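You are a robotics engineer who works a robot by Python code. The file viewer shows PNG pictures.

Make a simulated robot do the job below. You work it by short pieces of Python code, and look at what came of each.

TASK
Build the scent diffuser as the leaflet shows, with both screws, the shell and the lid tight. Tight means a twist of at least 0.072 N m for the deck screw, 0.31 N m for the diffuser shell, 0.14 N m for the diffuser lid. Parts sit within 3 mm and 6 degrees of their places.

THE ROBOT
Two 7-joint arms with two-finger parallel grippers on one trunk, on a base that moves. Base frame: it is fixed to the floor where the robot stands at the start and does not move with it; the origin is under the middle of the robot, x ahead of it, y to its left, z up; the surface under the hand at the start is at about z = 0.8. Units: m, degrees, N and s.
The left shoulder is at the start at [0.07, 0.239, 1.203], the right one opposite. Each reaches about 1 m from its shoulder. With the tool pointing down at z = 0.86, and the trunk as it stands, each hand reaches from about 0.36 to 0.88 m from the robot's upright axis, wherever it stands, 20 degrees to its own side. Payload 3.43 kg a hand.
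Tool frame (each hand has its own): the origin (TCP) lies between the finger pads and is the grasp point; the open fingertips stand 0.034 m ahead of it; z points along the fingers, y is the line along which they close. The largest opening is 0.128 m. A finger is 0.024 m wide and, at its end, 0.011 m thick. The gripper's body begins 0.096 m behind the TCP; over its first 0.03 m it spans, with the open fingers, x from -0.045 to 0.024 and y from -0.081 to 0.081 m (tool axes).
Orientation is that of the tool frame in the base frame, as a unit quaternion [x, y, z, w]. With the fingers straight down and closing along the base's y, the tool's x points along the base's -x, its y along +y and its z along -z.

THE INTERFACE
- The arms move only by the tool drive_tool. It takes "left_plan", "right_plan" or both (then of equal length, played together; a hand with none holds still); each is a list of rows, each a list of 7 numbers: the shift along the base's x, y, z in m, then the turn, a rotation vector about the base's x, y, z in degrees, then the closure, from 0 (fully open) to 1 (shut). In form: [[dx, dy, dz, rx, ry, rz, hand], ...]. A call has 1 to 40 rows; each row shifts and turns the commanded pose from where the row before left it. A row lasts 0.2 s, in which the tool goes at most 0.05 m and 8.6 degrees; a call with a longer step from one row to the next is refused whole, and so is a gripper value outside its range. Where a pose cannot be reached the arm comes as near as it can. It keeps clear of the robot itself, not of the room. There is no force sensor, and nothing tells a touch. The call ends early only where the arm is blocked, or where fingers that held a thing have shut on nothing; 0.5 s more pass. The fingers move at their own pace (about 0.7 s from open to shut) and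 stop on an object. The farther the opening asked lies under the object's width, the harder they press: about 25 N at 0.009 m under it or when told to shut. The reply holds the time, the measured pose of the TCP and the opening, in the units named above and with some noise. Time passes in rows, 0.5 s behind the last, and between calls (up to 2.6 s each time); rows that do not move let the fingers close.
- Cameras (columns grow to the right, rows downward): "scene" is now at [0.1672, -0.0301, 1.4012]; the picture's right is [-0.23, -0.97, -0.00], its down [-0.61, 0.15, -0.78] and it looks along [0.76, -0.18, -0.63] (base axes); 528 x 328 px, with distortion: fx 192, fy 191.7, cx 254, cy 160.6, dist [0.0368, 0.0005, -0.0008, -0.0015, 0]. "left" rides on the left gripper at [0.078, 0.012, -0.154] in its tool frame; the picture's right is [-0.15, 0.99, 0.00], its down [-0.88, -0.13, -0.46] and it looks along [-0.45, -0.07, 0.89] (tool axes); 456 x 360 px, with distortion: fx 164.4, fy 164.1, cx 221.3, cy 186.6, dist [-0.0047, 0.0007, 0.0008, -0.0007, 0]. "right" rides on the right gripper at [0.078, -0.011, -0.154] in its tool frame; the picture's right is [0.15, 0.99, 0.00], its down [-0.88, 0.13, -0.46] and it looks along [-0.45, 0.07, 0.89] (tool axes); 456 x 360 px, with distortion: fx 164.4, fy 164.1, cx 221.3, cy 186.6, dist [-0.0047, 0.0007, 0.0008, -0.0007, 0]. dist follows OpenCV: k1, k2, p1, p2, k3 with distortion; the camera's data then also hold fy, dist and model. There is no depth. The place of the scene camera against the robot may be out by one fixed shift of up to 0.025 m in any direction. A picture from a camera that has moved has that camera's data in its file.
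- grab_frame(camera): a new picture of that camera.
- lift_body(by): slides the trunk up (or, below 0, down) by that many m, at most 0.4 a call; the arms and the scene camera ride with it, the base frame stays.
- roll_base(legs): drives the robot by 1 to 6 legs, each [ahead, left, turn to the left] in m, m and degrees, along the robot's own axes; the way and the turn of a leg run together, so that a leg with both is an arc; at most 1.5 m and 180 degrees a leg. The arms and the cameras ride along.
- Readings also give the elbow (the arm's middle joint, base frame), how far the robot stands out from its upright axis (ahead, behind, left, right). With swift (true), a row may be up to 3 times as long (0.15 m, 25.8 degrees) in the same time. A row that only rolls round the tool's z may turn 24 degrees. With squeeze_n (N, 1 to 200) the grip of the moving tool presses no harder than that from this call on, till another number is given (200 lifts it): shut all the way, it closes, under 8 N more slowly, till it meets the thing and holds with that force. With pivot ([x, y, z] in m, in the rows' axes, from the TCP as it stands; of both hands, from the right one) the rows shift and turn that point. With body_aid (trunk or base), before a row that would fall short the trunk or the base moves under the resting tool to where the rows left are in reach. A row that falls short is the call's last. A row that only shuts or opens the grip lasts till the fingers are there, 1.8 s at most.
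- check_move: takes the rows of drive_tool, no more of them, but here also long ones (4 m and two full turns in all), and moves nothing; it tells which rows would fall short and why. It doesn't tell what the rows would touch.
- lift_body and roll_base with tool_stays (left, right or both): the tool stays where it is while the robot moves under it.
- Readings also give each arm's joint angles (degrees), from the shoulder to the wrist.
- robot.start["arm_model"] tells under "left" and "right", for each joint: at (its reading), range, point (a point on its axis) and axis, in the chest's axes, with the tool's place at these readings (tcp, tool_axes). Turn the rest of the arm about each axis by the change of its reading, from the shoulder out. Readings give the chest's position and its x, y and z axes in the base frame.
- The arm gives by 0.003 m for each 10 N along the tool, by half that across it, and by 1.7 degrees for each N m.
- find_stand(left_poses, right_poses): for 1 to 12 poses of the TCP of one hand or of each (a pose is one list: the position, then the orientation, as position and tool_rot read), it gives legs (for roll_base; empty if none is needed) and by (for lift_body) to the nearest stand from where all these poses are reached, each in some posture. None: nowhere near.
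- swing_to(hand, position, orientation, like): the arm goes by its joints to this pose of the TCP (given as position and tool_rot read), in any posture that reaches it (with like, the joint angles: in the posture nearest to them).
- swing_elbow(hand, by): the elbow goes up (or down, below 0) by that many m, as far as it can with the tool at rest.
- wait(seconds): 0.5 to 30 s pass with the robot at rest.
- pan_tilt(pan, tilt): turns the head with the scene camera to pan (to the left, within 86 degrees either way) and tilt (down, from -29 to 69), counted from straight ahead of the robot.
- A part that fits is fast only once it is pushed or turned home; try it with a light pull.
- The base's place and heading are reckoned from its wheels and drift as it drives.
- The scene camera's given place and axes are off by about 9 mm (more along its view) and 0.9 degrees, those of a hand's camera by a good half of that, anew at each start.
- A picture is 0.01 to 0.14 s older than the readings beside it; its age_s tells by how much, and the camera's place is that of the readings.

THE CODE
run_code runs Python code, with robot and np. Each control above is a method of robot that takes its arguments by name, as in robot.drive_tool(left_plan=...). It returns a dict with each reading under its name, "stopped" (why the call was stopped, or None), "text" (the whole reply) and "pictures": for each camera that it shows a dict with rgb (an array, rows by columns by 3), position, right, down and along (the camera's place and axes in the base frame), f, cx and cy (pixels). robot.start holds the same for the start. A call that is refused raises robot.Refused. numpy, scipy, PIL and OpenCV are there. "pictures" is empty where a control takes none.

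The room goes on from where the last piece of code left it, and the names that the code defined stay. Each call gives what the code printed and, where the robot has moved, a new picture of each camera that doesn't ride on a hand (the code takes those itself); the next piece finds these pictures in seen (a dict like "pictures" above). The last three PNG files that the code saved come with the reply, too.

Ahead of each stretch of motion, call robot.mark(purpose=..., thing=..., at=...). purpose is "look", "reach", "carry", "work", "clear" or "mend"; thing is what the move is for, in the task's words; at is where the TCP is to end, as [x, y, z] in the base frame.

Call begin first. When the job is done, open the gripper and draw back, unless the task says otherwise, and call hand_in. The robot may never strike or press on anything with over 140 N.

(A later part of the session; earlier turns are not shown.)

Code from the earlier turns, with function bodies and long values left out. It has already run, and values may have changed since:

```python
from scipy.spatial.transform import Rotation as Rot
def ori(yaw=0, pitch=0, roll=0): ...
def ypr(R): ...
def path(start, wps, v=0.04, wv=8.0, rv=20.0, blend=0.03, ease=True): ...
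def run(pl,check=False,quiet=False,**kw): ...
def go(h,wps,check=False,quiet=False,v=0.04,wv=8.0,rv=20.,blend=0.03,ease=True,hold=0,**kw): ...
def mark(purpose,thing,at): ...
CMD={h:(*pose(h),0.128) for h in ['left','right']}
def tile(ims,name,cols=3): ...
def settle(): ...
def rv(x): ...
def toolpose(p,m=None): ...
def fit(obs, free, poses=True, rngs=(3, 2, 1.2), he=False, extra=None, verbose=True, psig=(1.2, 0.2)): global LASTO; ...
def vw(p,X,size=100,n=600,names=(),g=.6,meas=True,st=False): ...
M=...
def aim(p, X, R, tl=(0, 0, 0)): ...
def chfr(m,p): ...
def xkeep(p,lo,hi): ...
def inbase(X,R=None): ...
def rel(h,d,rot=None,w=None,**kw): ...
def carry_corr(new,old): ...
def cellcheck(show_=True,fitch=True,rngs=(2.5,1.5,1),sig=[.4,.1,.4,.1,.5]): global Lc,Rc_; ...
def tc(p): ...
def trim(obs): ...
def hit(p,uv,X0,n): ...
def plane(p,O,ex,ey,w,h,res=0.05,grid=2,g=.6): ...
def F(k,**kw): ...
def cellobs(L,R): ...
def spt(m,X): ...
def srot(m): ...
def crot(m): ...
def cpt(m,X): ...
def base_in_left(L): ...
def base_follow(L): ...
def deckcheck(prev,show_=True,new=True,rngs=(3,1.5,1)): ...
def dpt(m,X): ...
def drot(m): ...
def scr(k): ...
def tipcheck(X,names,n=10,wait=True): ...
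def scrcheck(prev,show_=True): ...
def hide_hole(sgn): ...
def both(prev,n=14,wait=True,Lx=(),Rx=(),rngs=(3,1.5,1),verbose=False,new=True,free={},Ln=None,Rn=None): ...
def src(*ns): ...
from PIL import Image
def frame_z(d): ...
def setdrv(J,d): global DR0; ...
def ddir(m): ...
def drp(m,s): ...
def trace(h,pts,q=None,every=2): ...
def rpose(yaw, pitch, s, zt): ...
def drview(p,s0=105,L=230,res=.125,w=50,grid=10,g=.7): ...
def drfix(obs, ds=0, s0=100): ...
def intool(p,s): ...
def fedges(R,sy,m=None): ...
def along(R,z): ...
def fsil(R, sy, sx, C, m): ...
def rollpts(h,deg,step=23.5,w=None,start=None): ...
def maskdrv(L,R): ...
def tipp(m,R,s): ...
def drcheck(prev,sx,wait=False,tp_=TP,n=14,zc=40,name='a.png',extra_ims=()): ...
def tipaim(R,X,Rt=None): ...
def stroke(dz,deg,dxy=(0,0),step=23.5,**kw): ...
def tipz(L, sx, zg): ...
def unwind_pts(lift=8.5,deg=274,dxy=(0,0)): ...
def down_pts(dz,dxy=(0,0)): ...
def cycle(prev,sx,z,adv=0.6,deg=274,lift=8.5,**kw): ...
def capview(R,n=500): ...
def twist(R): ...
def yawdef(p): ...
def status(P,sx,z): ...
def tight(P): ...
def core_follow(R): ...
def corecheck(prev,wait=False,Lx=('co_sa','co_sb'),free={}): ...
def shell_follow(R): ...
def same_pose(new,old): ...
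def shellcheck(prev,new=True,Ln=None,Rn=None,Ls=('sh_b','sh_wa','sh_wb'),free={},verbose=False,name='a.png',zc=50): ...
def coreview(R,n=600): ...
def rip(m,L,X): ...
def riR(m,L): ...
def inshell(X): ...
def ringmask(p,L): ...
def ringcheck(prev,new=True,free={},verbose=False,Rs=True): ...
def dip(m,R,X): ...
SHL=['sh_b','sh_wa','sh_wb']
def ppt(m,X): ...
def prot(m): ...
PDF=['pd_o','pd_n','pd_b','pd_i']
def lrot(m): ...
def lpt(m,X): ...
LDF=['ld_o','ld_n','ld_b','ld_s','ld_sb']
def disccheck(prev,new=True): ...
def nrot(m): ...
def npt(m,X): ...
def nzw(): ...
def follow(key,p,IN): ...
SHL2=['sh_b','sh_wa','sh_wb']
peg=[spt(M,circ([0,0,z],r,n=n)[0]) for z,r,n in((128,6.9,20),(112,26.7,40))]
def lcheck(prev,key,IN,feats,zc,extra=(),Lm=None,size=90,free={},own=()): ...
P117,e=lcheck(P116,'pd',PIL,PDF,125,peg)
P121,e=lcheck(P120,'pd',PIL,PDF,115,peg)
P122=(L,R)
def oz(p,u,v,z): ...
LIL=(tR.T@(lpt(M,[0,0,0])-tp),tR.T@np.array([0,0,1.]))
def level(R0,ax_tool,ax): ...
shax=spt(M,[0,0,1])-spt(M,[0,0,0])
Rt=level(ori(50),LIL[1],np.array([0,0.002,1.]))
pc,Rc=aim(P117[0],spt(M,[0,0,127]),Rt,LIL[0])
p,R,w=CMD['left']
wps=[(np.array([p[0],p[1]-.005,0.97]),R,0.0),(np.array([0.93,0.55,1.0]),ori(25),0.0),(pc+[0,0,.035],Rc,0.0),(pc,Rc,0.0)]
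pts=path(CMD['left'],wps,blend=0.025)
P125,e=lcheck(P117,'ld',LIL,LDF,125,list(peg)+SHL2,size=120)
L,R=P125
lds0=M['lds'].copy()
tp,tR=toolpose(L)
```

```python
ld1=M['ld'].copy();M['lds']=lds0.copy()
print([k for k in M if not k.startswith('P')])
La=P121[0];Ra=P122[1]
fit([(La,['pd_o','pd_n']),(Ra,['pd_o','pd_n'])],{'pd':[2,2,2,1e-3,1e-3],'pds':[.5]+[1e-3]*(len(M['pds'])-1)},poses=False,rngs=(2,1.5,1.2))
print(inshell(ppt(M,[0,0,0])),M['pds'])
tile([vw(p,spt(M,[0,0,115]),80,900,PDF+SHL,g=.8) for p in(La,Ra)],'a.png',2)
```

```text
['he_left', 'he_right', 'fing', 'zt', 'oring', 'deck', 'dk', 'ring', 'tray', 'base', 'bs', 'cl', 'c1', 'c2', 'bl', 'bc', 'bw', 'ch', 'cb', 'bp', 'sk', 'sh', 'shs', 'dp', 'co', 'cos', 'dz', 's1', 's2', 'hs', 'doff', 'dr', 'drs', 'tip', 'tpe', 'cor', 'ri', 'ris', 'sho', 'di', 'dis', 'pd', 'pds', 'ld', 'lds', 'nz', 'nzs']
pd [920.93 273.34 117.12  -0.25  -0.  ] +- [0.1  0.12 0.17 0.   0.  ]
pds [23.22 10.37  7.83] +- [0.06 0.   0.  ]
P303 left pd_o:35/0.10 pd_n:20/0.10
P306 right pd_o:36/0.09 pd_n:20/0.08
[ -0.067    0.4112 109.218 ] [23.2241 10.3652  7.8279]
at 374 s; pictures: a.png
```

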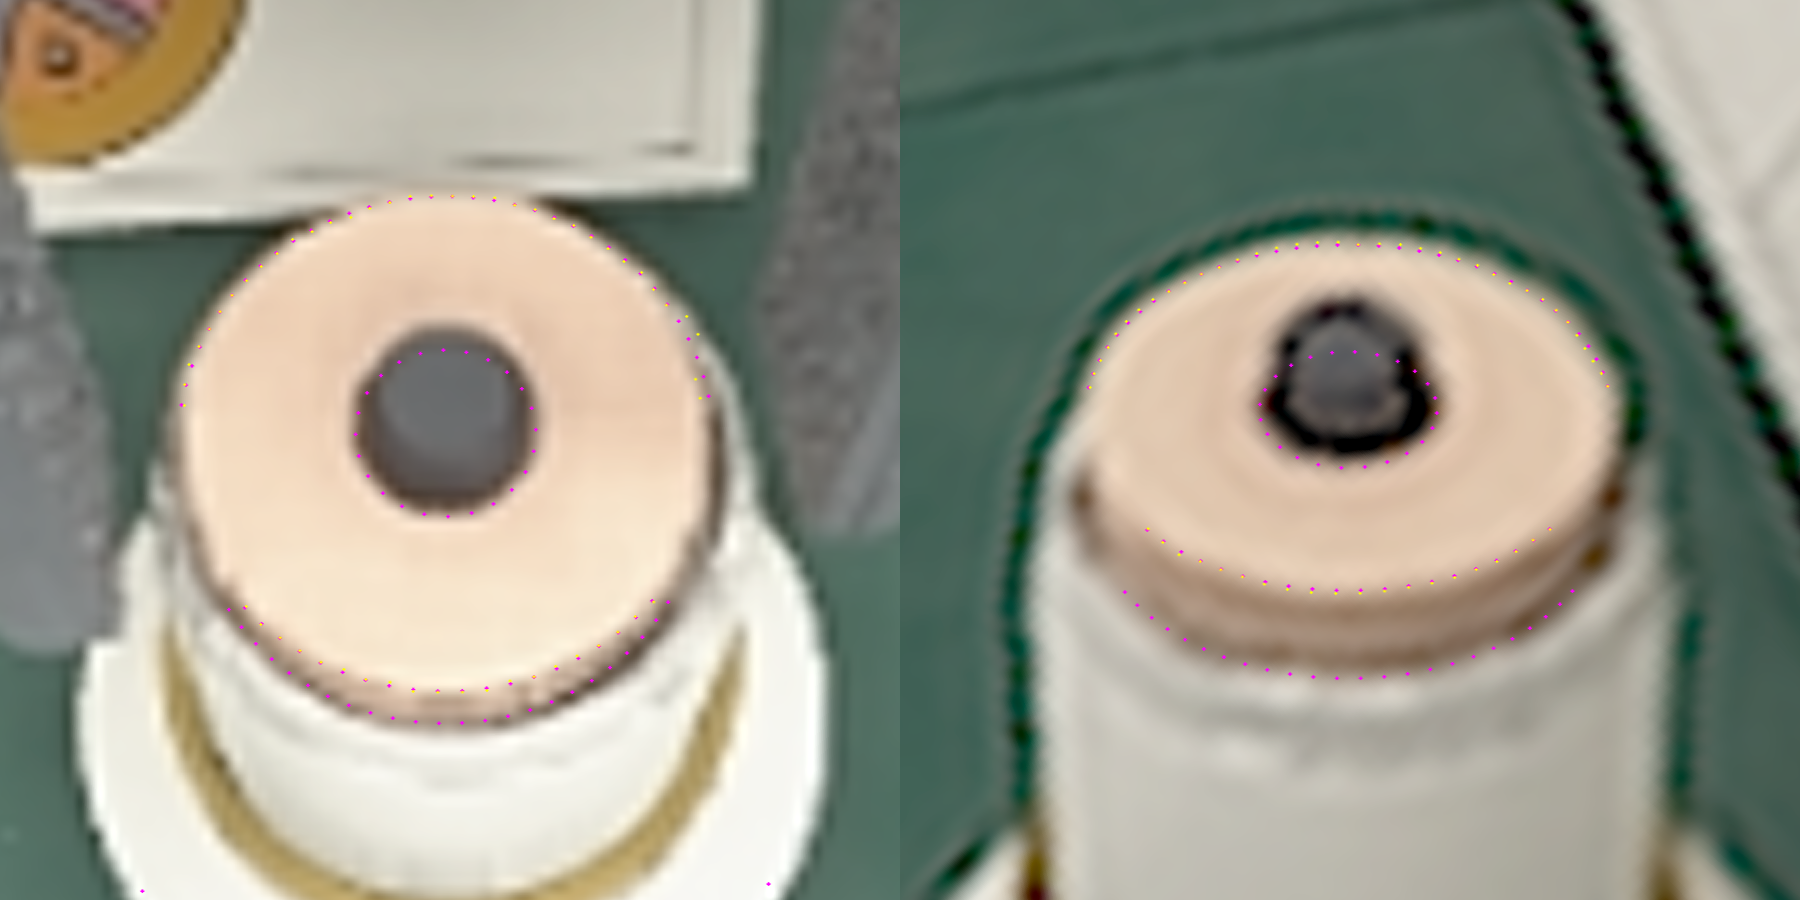

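```python
LIL=(np.array([0.08,-0.15,38.6]),LIL[1])
rel('left',[1.1,-0.1,-10],rot=[0,-0.15,0],v=0.004)
P126,e=lcheck(P125,'ld',LIL,LDF,120,list(peg)+SHL2,size=120)
```

```text
left t 375.1 p [0.9229 0.2728 0.9611] ypr [49.82 -0.55  0.29] w 0.0587 | meas-cmd mm [ 0.8 -0.1 -1.1] deg [-0.02  0.69  0.13] q [95.7, 21.6, -97.7, 110.5, 93.2, -82.7, 138.5]
ld [  0.87   0.18 114.68] tilt [-0.08  0.3 ] tc [-0.   0.5 -1.6] yawdef [0.27 0.13] sh [921.   272.45   7.9   -0.25   0.  ] n 167
at 375 s; pictures: scene, a.png
```

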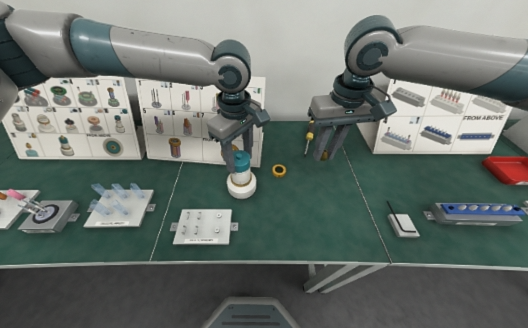

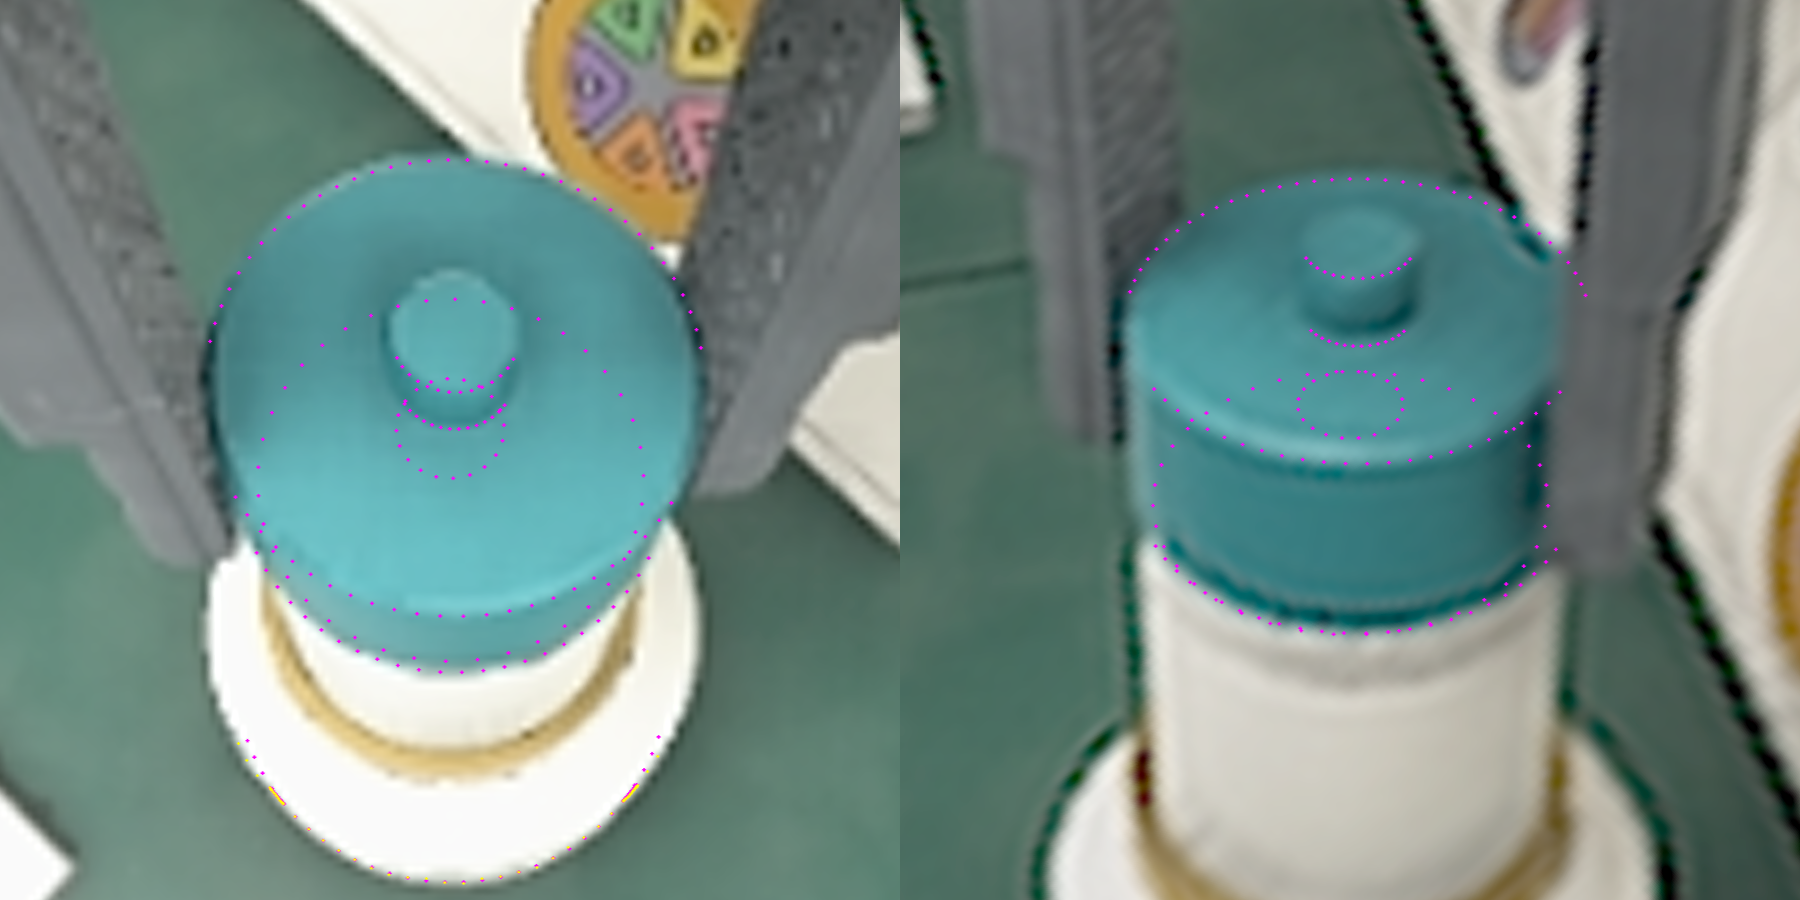

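```python
p,R,w=CMD['left']
go('left',[(p+np.array([-.6,0,-1.5])/1000,R,0.0),(p+np.array([-.6,0,-8])/1000,R,0.0)],v=0.002,blend=0.0005)
P127,e=lcheck(P126,'ld',LIL,LDF,115,SHL2,size=120)
```

```text
left t 376.5 p [0.922  0.2719 0.9546] ypr [49.82 -0.56  0.17] w 0.0587 | meas-cmd mm [ 0.5 -1.1  0.4] deg [-0.1   0.61  0.13] q [95.1, 21.6, -97.9, 110.5, 92.5, -82.4, 138.6]
ld [  0.7   -0.32 108.92] tilt [-0.11  0.34] tc [0.4 0.  0.6] yawdef [0.23 0.13] sh [921.   272.45   7.9   -0.25   0.  ] n 166
at 377 s; pictures: scene, a.png
```

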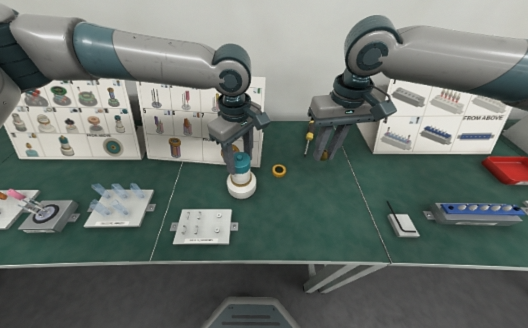

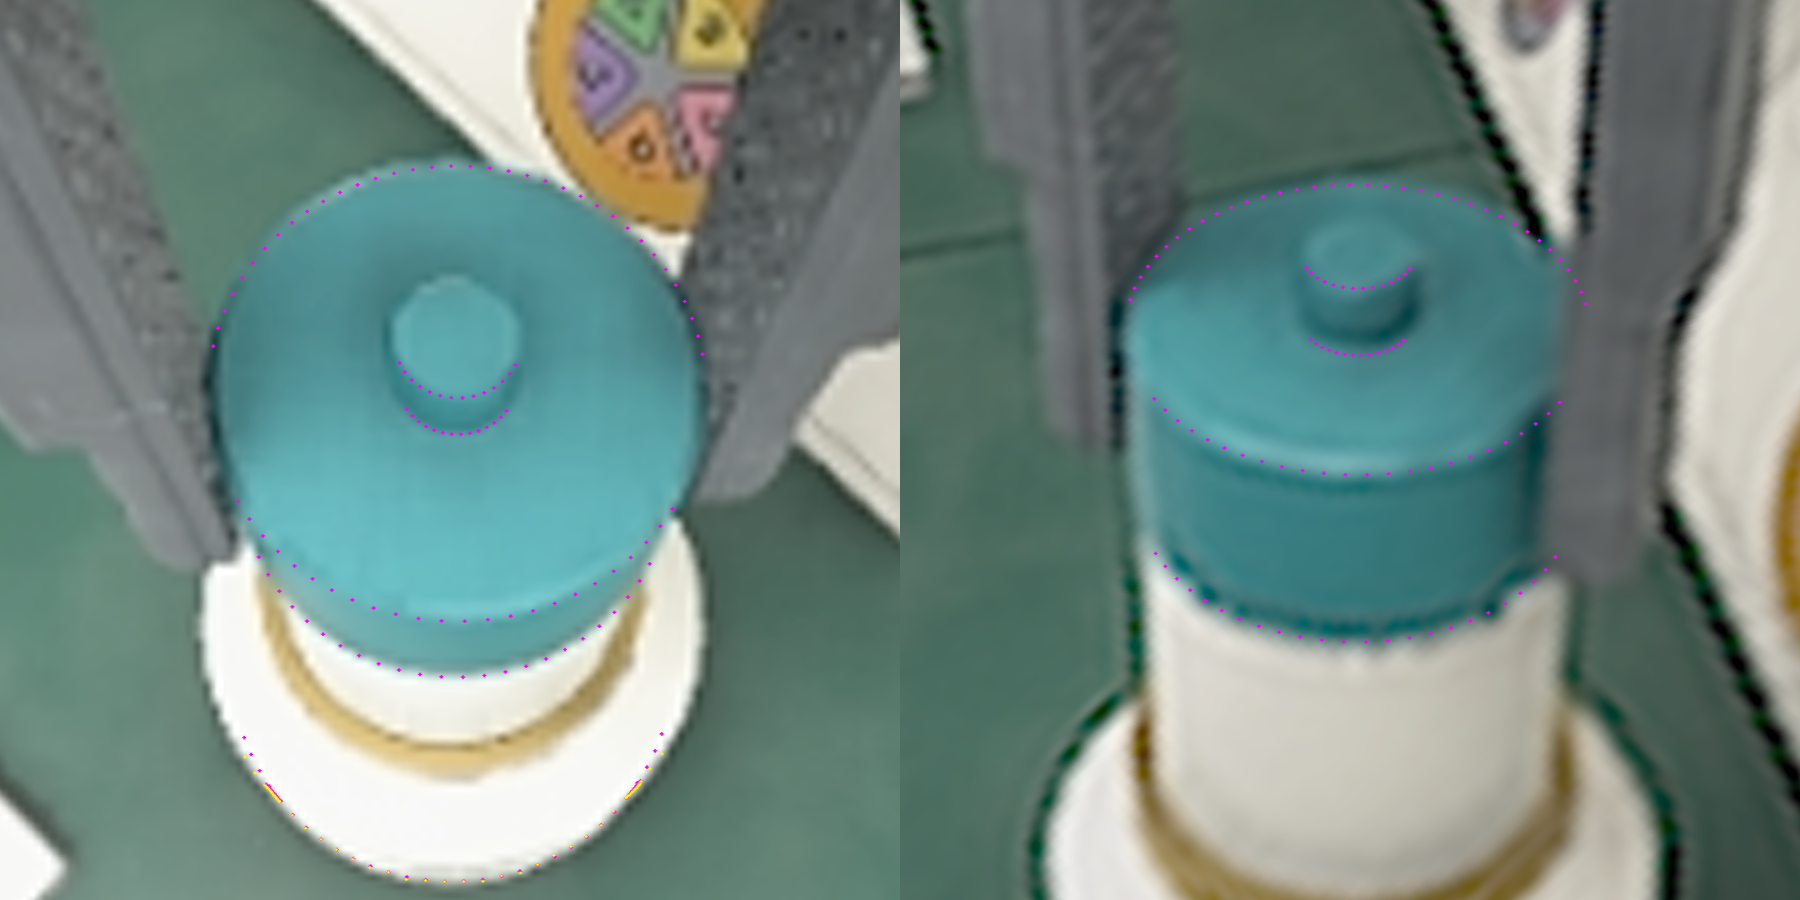

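```python
def lstroke(dz,deg,dxy=(0,0),step=23.5,**kw):
    p,R,w=CMD['left'];pts=[]
    if dz:
        pts=[(p+np.r_[dxy,dz]/1000,R@rv([0,0,6]),w)];deg-=6
    pts+=rollpts('left',deg,step,start=pts[-1] if pts else None)
    return run({'left':pts},**kw)
mark('work','diffuser lid',CMD['left'][0]+[0,0,-.003])
lstroke(-3,260,check=True)
lstroke(-3,260)
P128,e=lcheck(P127,'ld',LIL,LDF,115,SHL2,size=120)
tile([vw(p,spt(M,[0,0,20]),130,900,[],g=.8) for p in(P127[1],P128[1])],'b.png',2)
```

```text
12 rows; every row is in reach
left t 379.5 p [0.9215 0.2725 0.9523] ypr [149.86  -0.16   0.03] w 0.0587 | meas-cmd mm [-0.  -0.5  1.1] deg [ 0.11 -0.01  0.17] q [93.7, 21.7, -96.6, 111.0, 90.9, -83.7, -120.8]
ld [  0.43  -0.3  106.61] tilt [-0.09  0.11] tc [-0.3 -0.3  1.3] yawdef [0.62 0.17] sh [921.   272.45   7.9   -0.25   0.  ] n 131
at 380 s; pictures: scene, a.png, b.png
```

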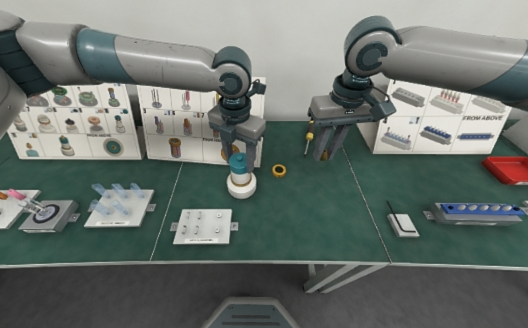

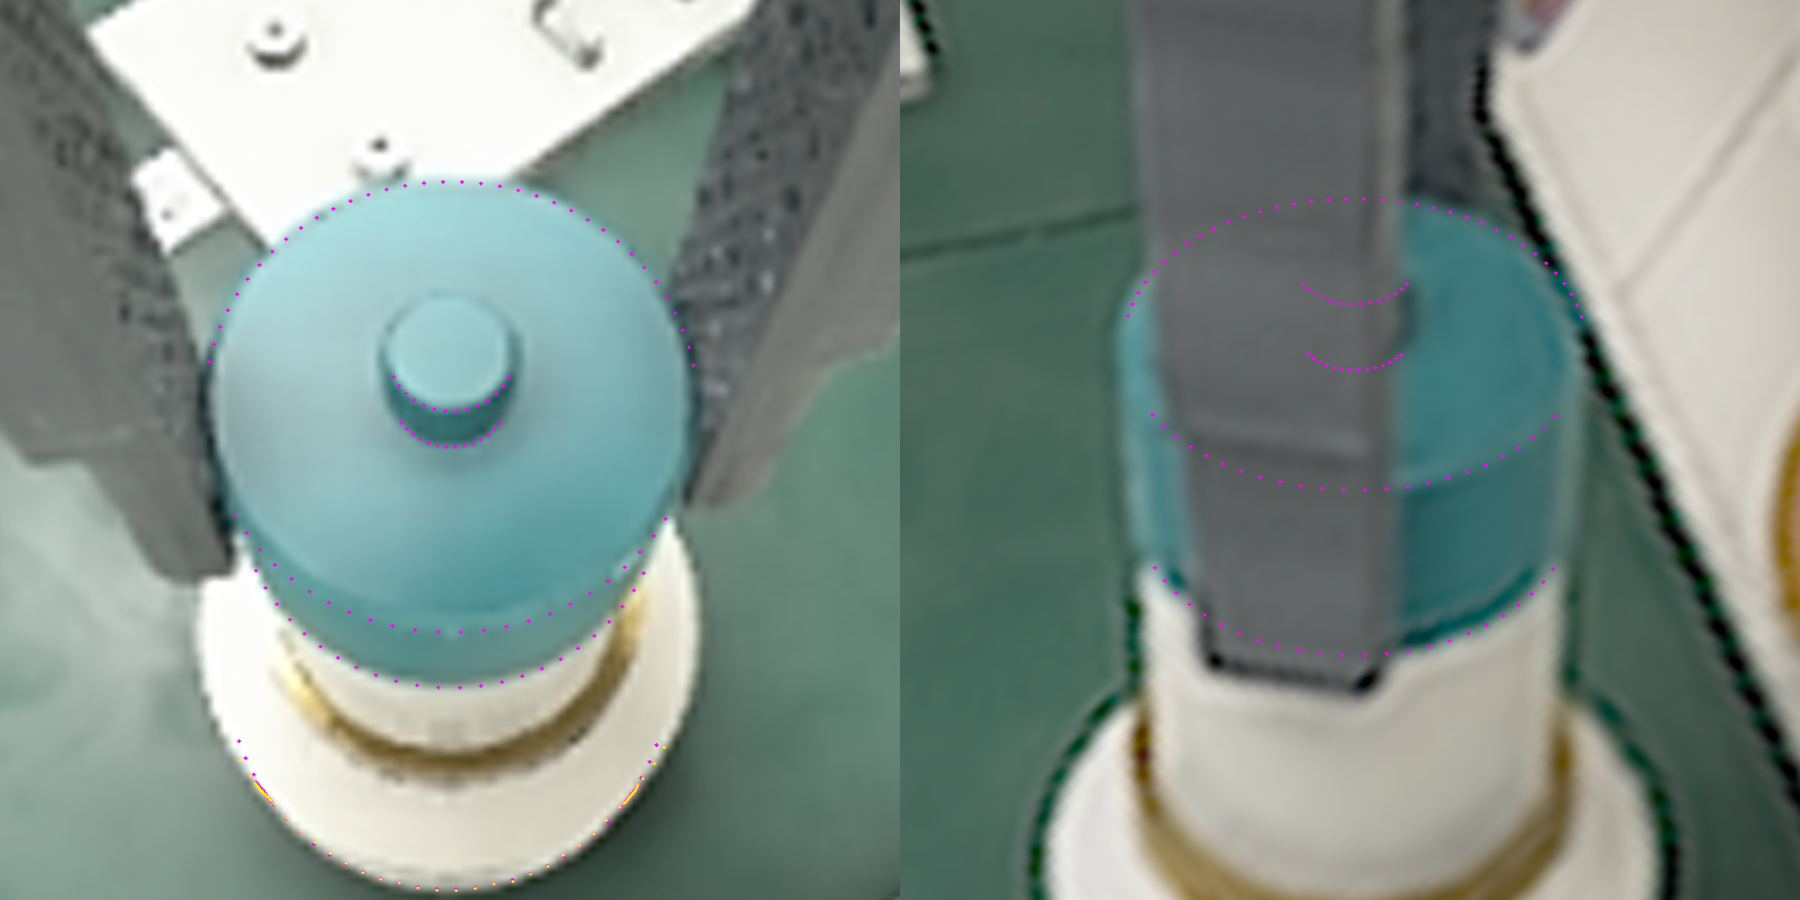

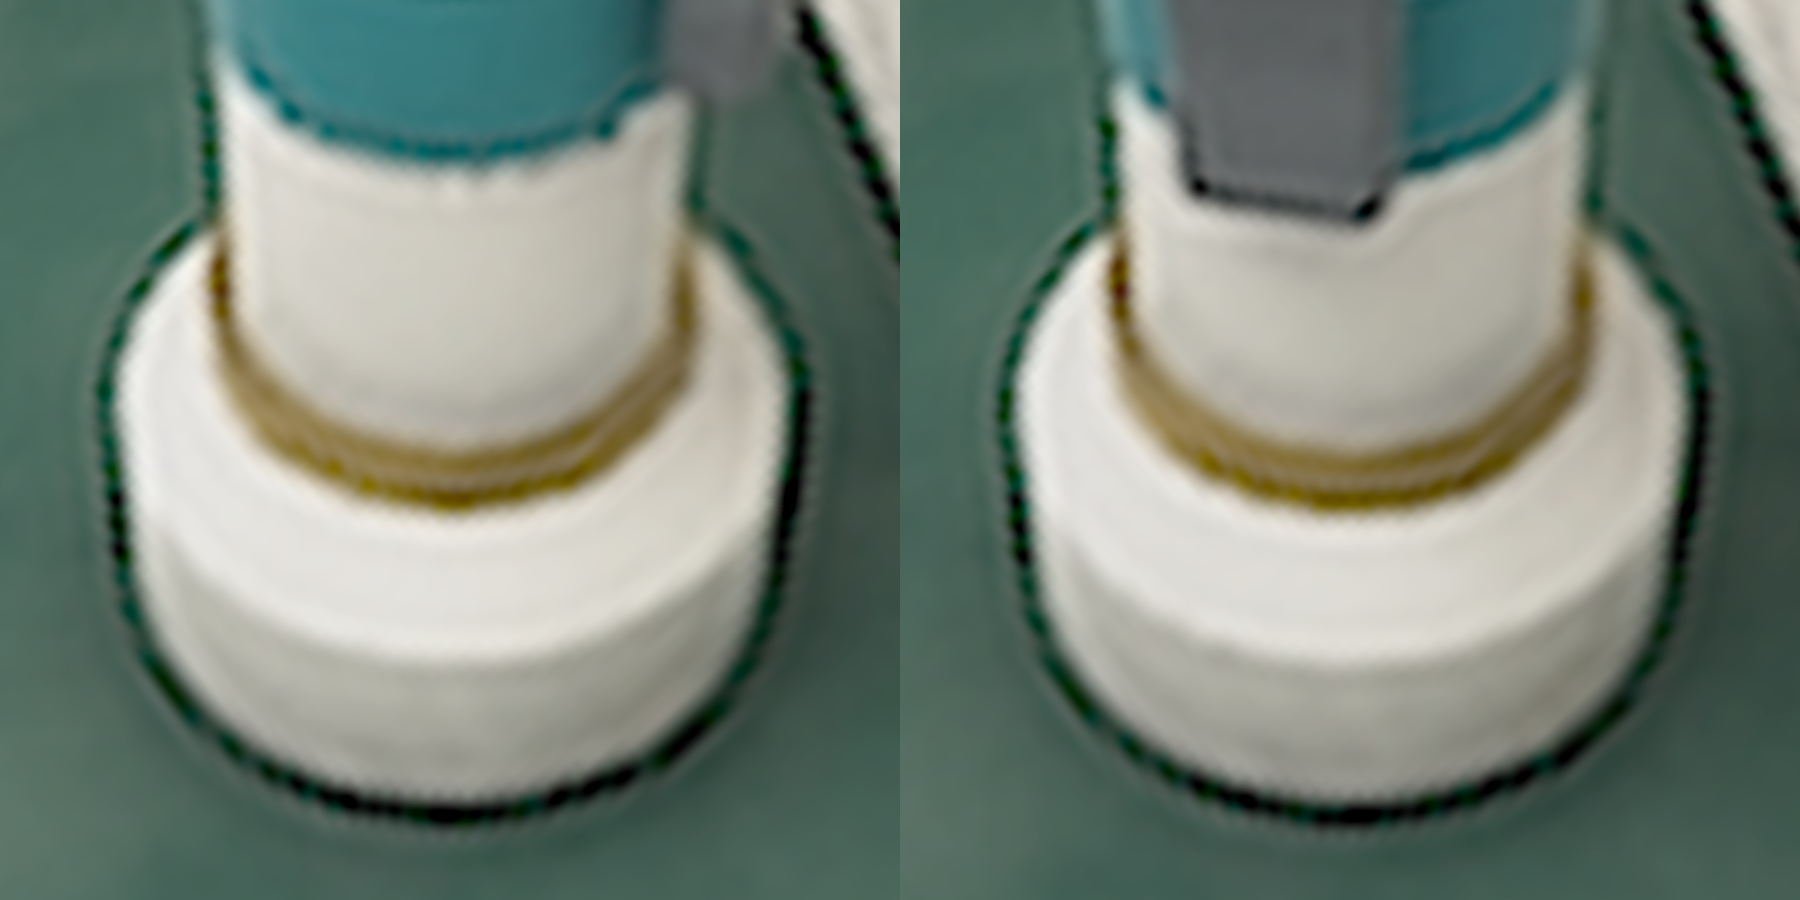

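```python
p,R,w=CMD['left'];p1=p+np.array([0,0,2.2])/1000
pts=[(p1,R,0.0),(p1,R,0.0),(p1,R,0.070)];pts+=rollpts('left',-260,start=pts[-1])
run({'left':pts})
P129,e=lcheck(P127,'ld',LIL,LDF,115,SHL2,size=120)
L,R=P129
fit([(L,LDF),(R,LDF)],{'ld':[2,2,2,.2,.2]},poses=False,rngs=(2,1.5,1.2))
tp,tR=toolpose(L);print(inshell(lpt(M,[0,0,0])),tR.T@(lpt(M,[0,0,0])-tp))
```

```text
left t 383.4 p [0.922  0.2723 0.954 ] ypr [50.06 -0.33  0.15] w 0.0697 | meas-cmd mm [ 0.5 -0.7  0.6] deg [0.06 0.44 0.37] q [95.8, 21.5, -99.1, 110.6, 92.7, -81.4, 139.0]
ld [ -0.1   -0.25 107.55] tilt [-0.01  0.14] tc [-0.5  0.   0. ] yawdef [0.39 0.37] sh [921.   272.45   7.9   -0.25   0.  ] n 167
ld [920.52 272.03 115.44   0.05   0.09] +- [0.13 0.15 0.18 0.15 0.17]
P317 left ld_o:30/0.45 ld_n:23/0.56 ld_b:24/0.44 ld_s:14/0.21 ld_sb:14/0.23
P318 right ld_o:26/0.15 ld_n:24/0.18 ld_b:23/0.86 ld_s:14/0.26 ld_sb:14/0.23
[ -0.4767  -0.8906 107.5366] [ 0.8128 -0.2772 38.6134]
at 383 s; pictures: scene, a.png
```

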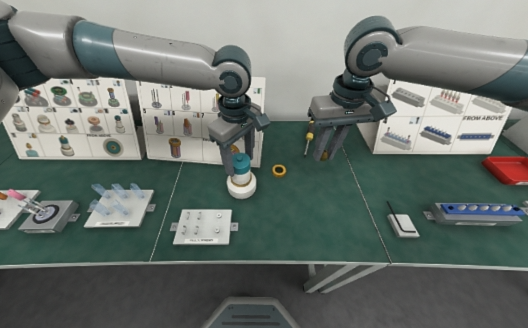

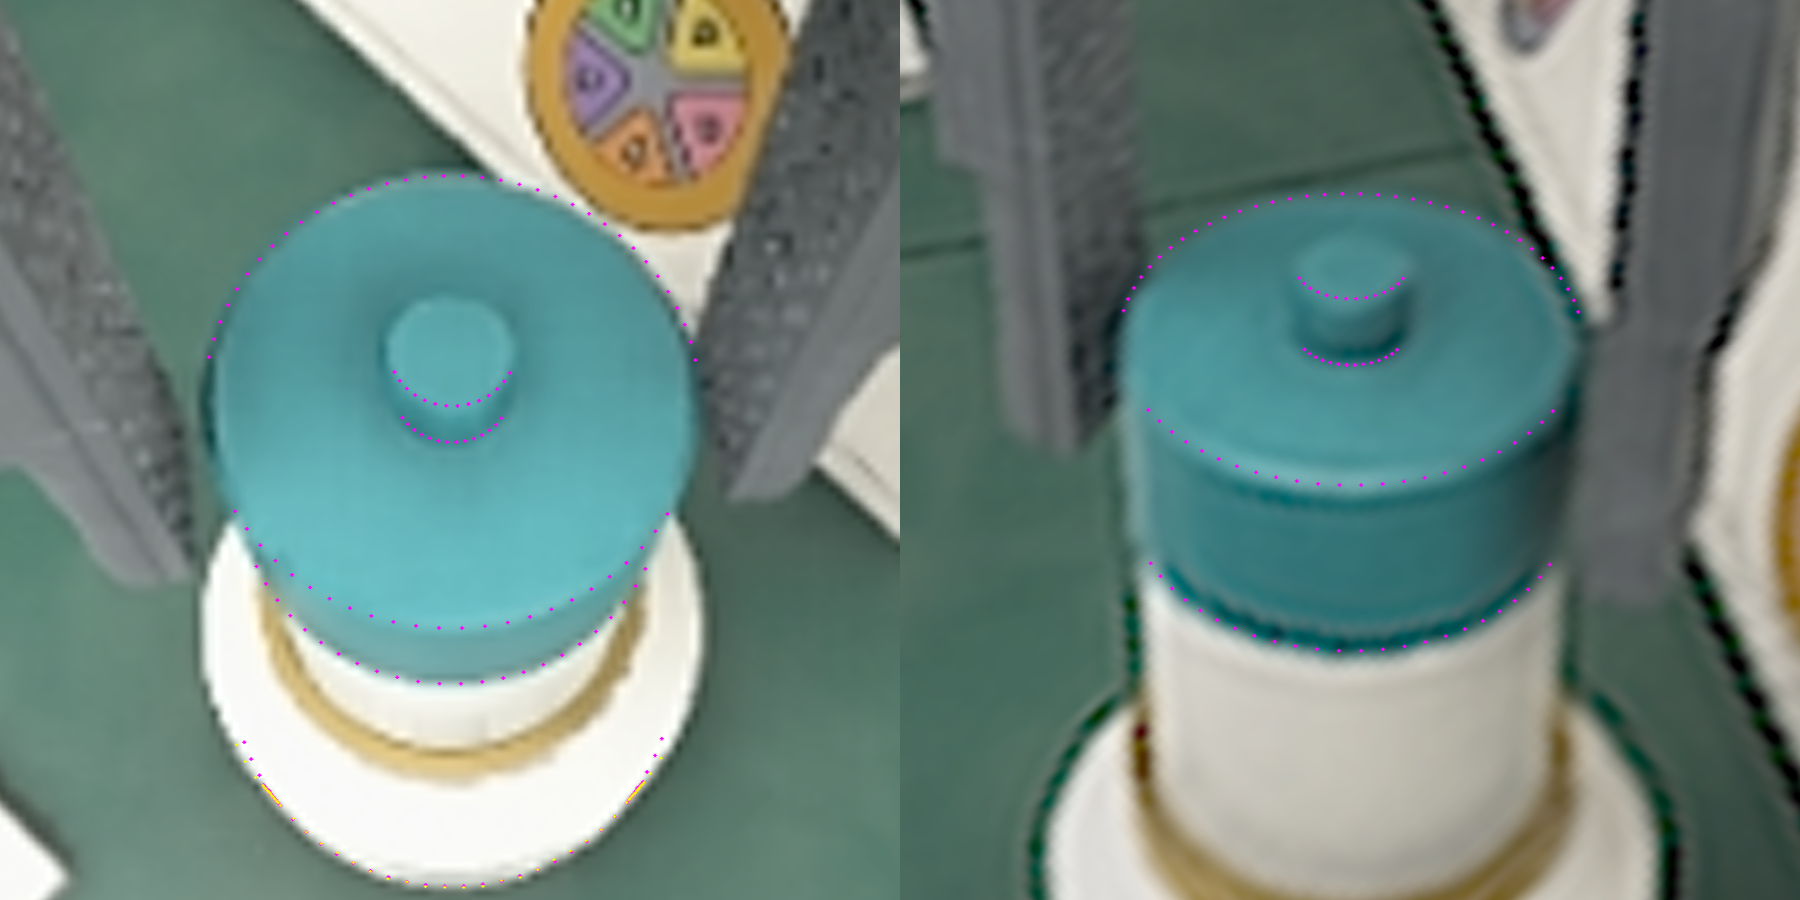

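```python
p,R,w=CMD['left']
pts=[(p,R,0.0),(p+np.array([0,0,-4.5])/1000,R@rv([0,0,6]),0.0)];pts+=rollpts('left',154,start=pts[-1])
run({'left':pts})
LIL=(np.array([0.08,-0.15,39.4]),LIL[1])
P130,e=lcheck(P129,'ld',LIL,LDF,115,SHL2,size=120)
```

```text
left t 386.0 p [0.92   0.2722 0.9518] ypr [-110.2    -0.33    0.09] w 0.0588 | meas-cmd mm [-1.5 -0.7  2.9] deg [ 0.49 -0.09  0.11] q [94.5, 21.3, -97.7, 110.8, 91.4, -83.0, -20.7]
ld [  0.09  -0.52 105.14] tilt [-0.14 -0.21] tc [-0.4 -0.8  2.9] yawdef [0.47 0.11] sh [921.   272.45   7.9   -0.25   0.  ] n 124
at 386 s; pictures: scene, a.png
```

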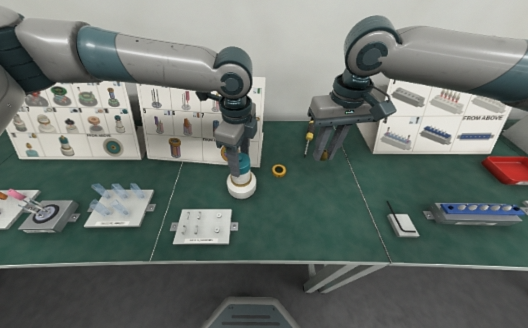

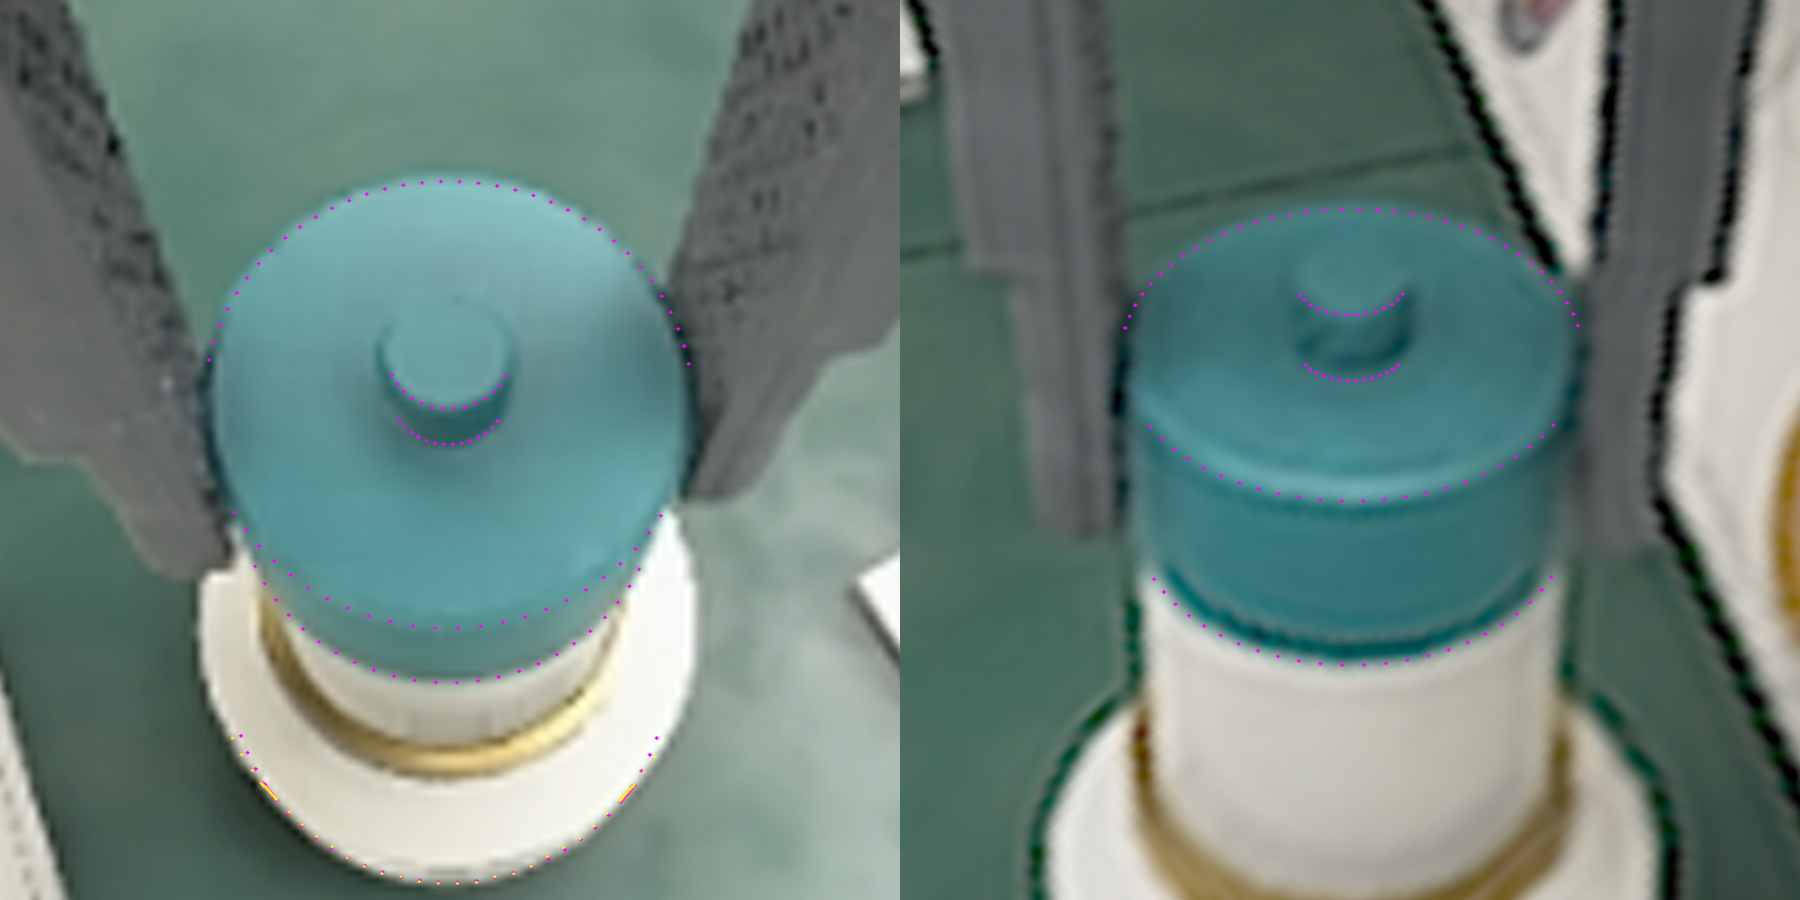

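```python
lstroke(-1,45,step=12)
P131,e=lcheck(P130,'ld',LIL,LDF,115,SHL2,size=120)
```

```text
left t 387.5 p [0.9199 0.2728 0.9514] ypr [-155.1    -0.14    0.21] w 0.0588 | meas-cmd mm [-1.6 -0.2  3.5] deg [ 0.08 -0.1   0.22] q [93.8, 21.5, -97.1, 110.9, 90.9, -83.3, -65.5]
ld [  0.02  -0.45 104.67] tilt [-0.25 -0.09] tc [-0.7 -0.6  3.5] yawdef [0.65 0.22] sh [921.   272.45   7.9   -0.25   0.  ] n 134
at 388 s; pictures: scene, a.png
```

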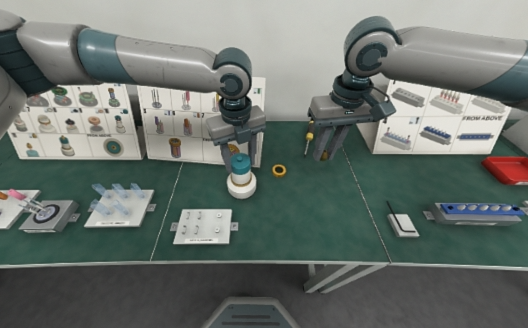

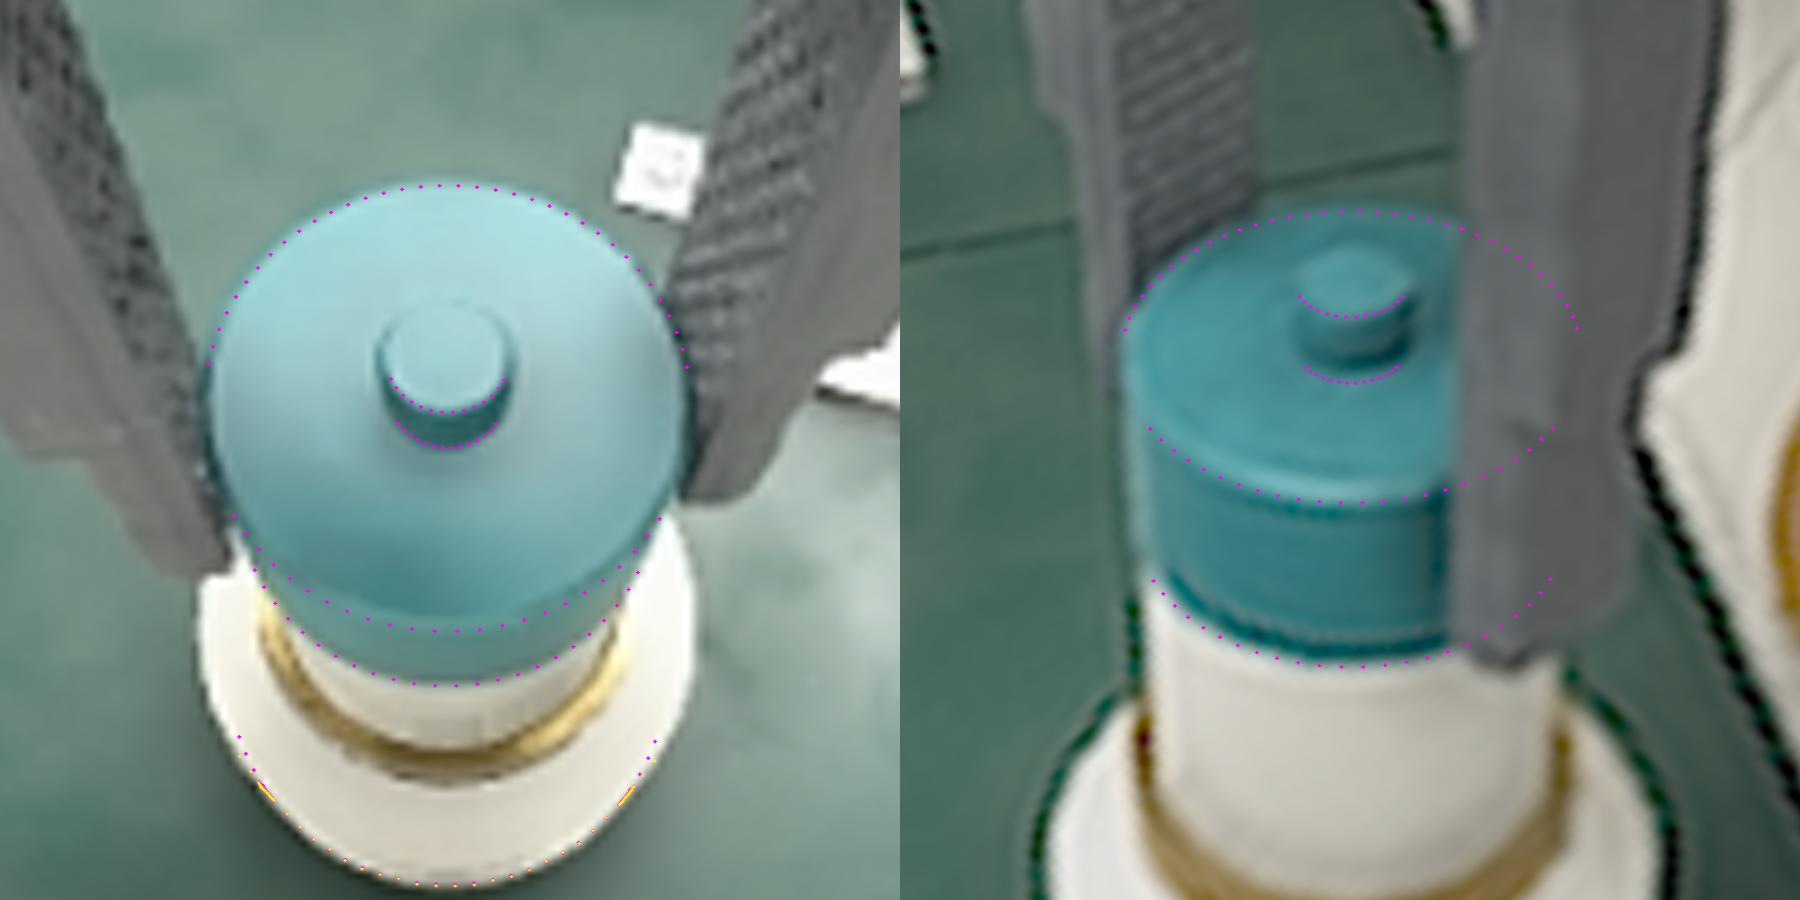

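```python
lstroke(0,55,step=14)
P132,e=lcheck(P128,'ld',LIL,LDF,115,SHL2,size=120)
```

```text
left t 388.9 p [0.9229 0.2728 0.9504] ypr [150.02  -0.1    0.35] w 0.0588 | meas-cmd mm [ 1.4 -0.1  2.5] deg [-0.14  0.21  0.33] q [94.1, 21.8, -97.3, 110.8, 91.4, -82.9, -121.0]
ld [  0.42  -0.12 104.25] tilt [-0.38  0.31] tc [-0.2  0.   3. ] yawdef [0.95 0.33] sh [921.   272.45   7.9   -0.25   0.  ] n 131
at 389 s; pictures: scene, a.png
```

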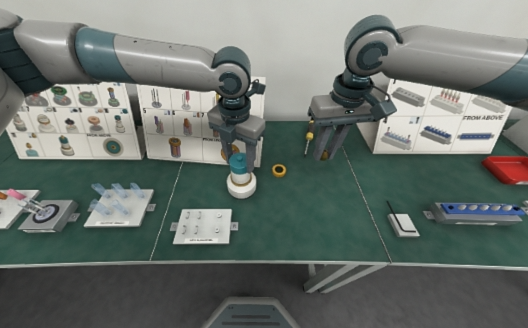

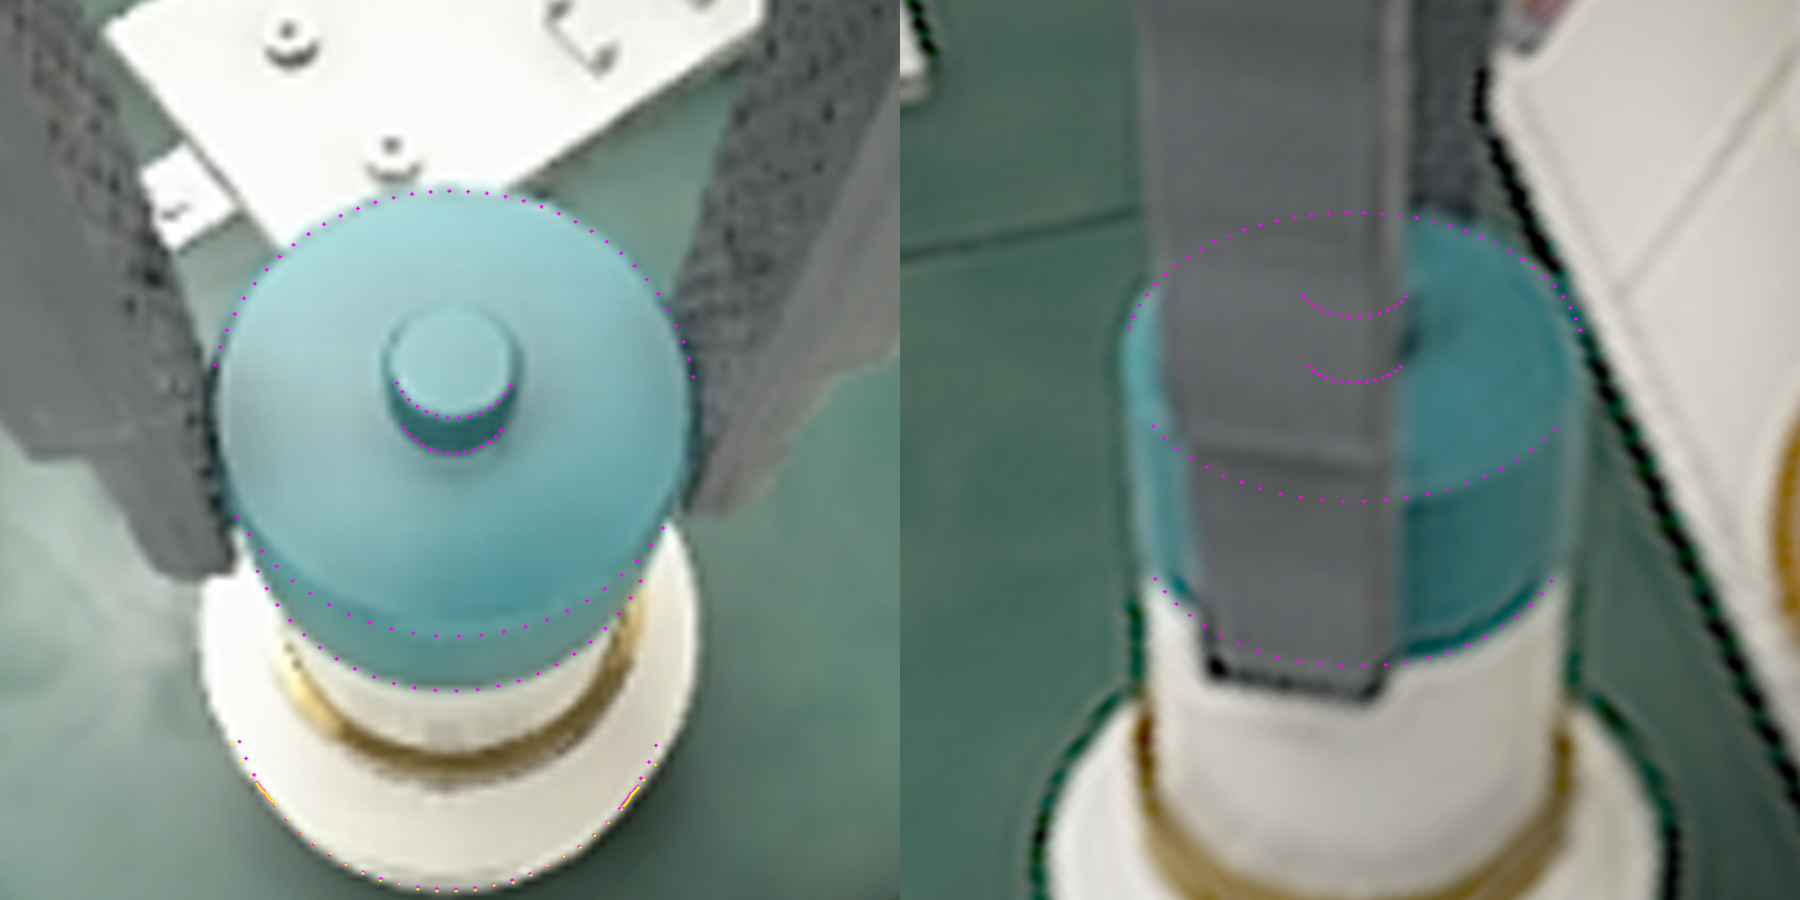

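```python
lstroke(0,45,step=8,check=True)
s=seen['scene'];Image.fromarray(s['rgb'][40:200,190:400]).resize((1470,1120),Image.BICUBIC).save('a.png')
Image.fromarray(np.clip(P132[1]['rgb'],0,255).astype(np.uint8)).resize((1368,1080),Image.BICUBIC).save('b.png')
for P in (P127,P128,P130,P131,P132): print(np.round(yawdef(P[0]),2),ypr(P[0]['tR']).round(2),ypr(P[0]['cmd'][1]).round(2))
```

```text
6 rows; every row is in reach
[0.23 0.13] [49.82 -0.56  0.17] [49.69 -0.09 -0.22]
[0.62 0.17] [149.86  -0.16   0.03] [149.69  -0.21   0.13]
[0.47 0.11] [-110.2    -0.33    0.09] [-110.31    0.16    0.18]
[0.65 0.22] [-155.1    -0.14    0.21] [-155.31   -0.01    0.24]
[0.95 0.33] [150.02  -0.1    0.35] [149.69  -0.21   0.13]
at 389 s; pictures: scene, a.png, b.png
```

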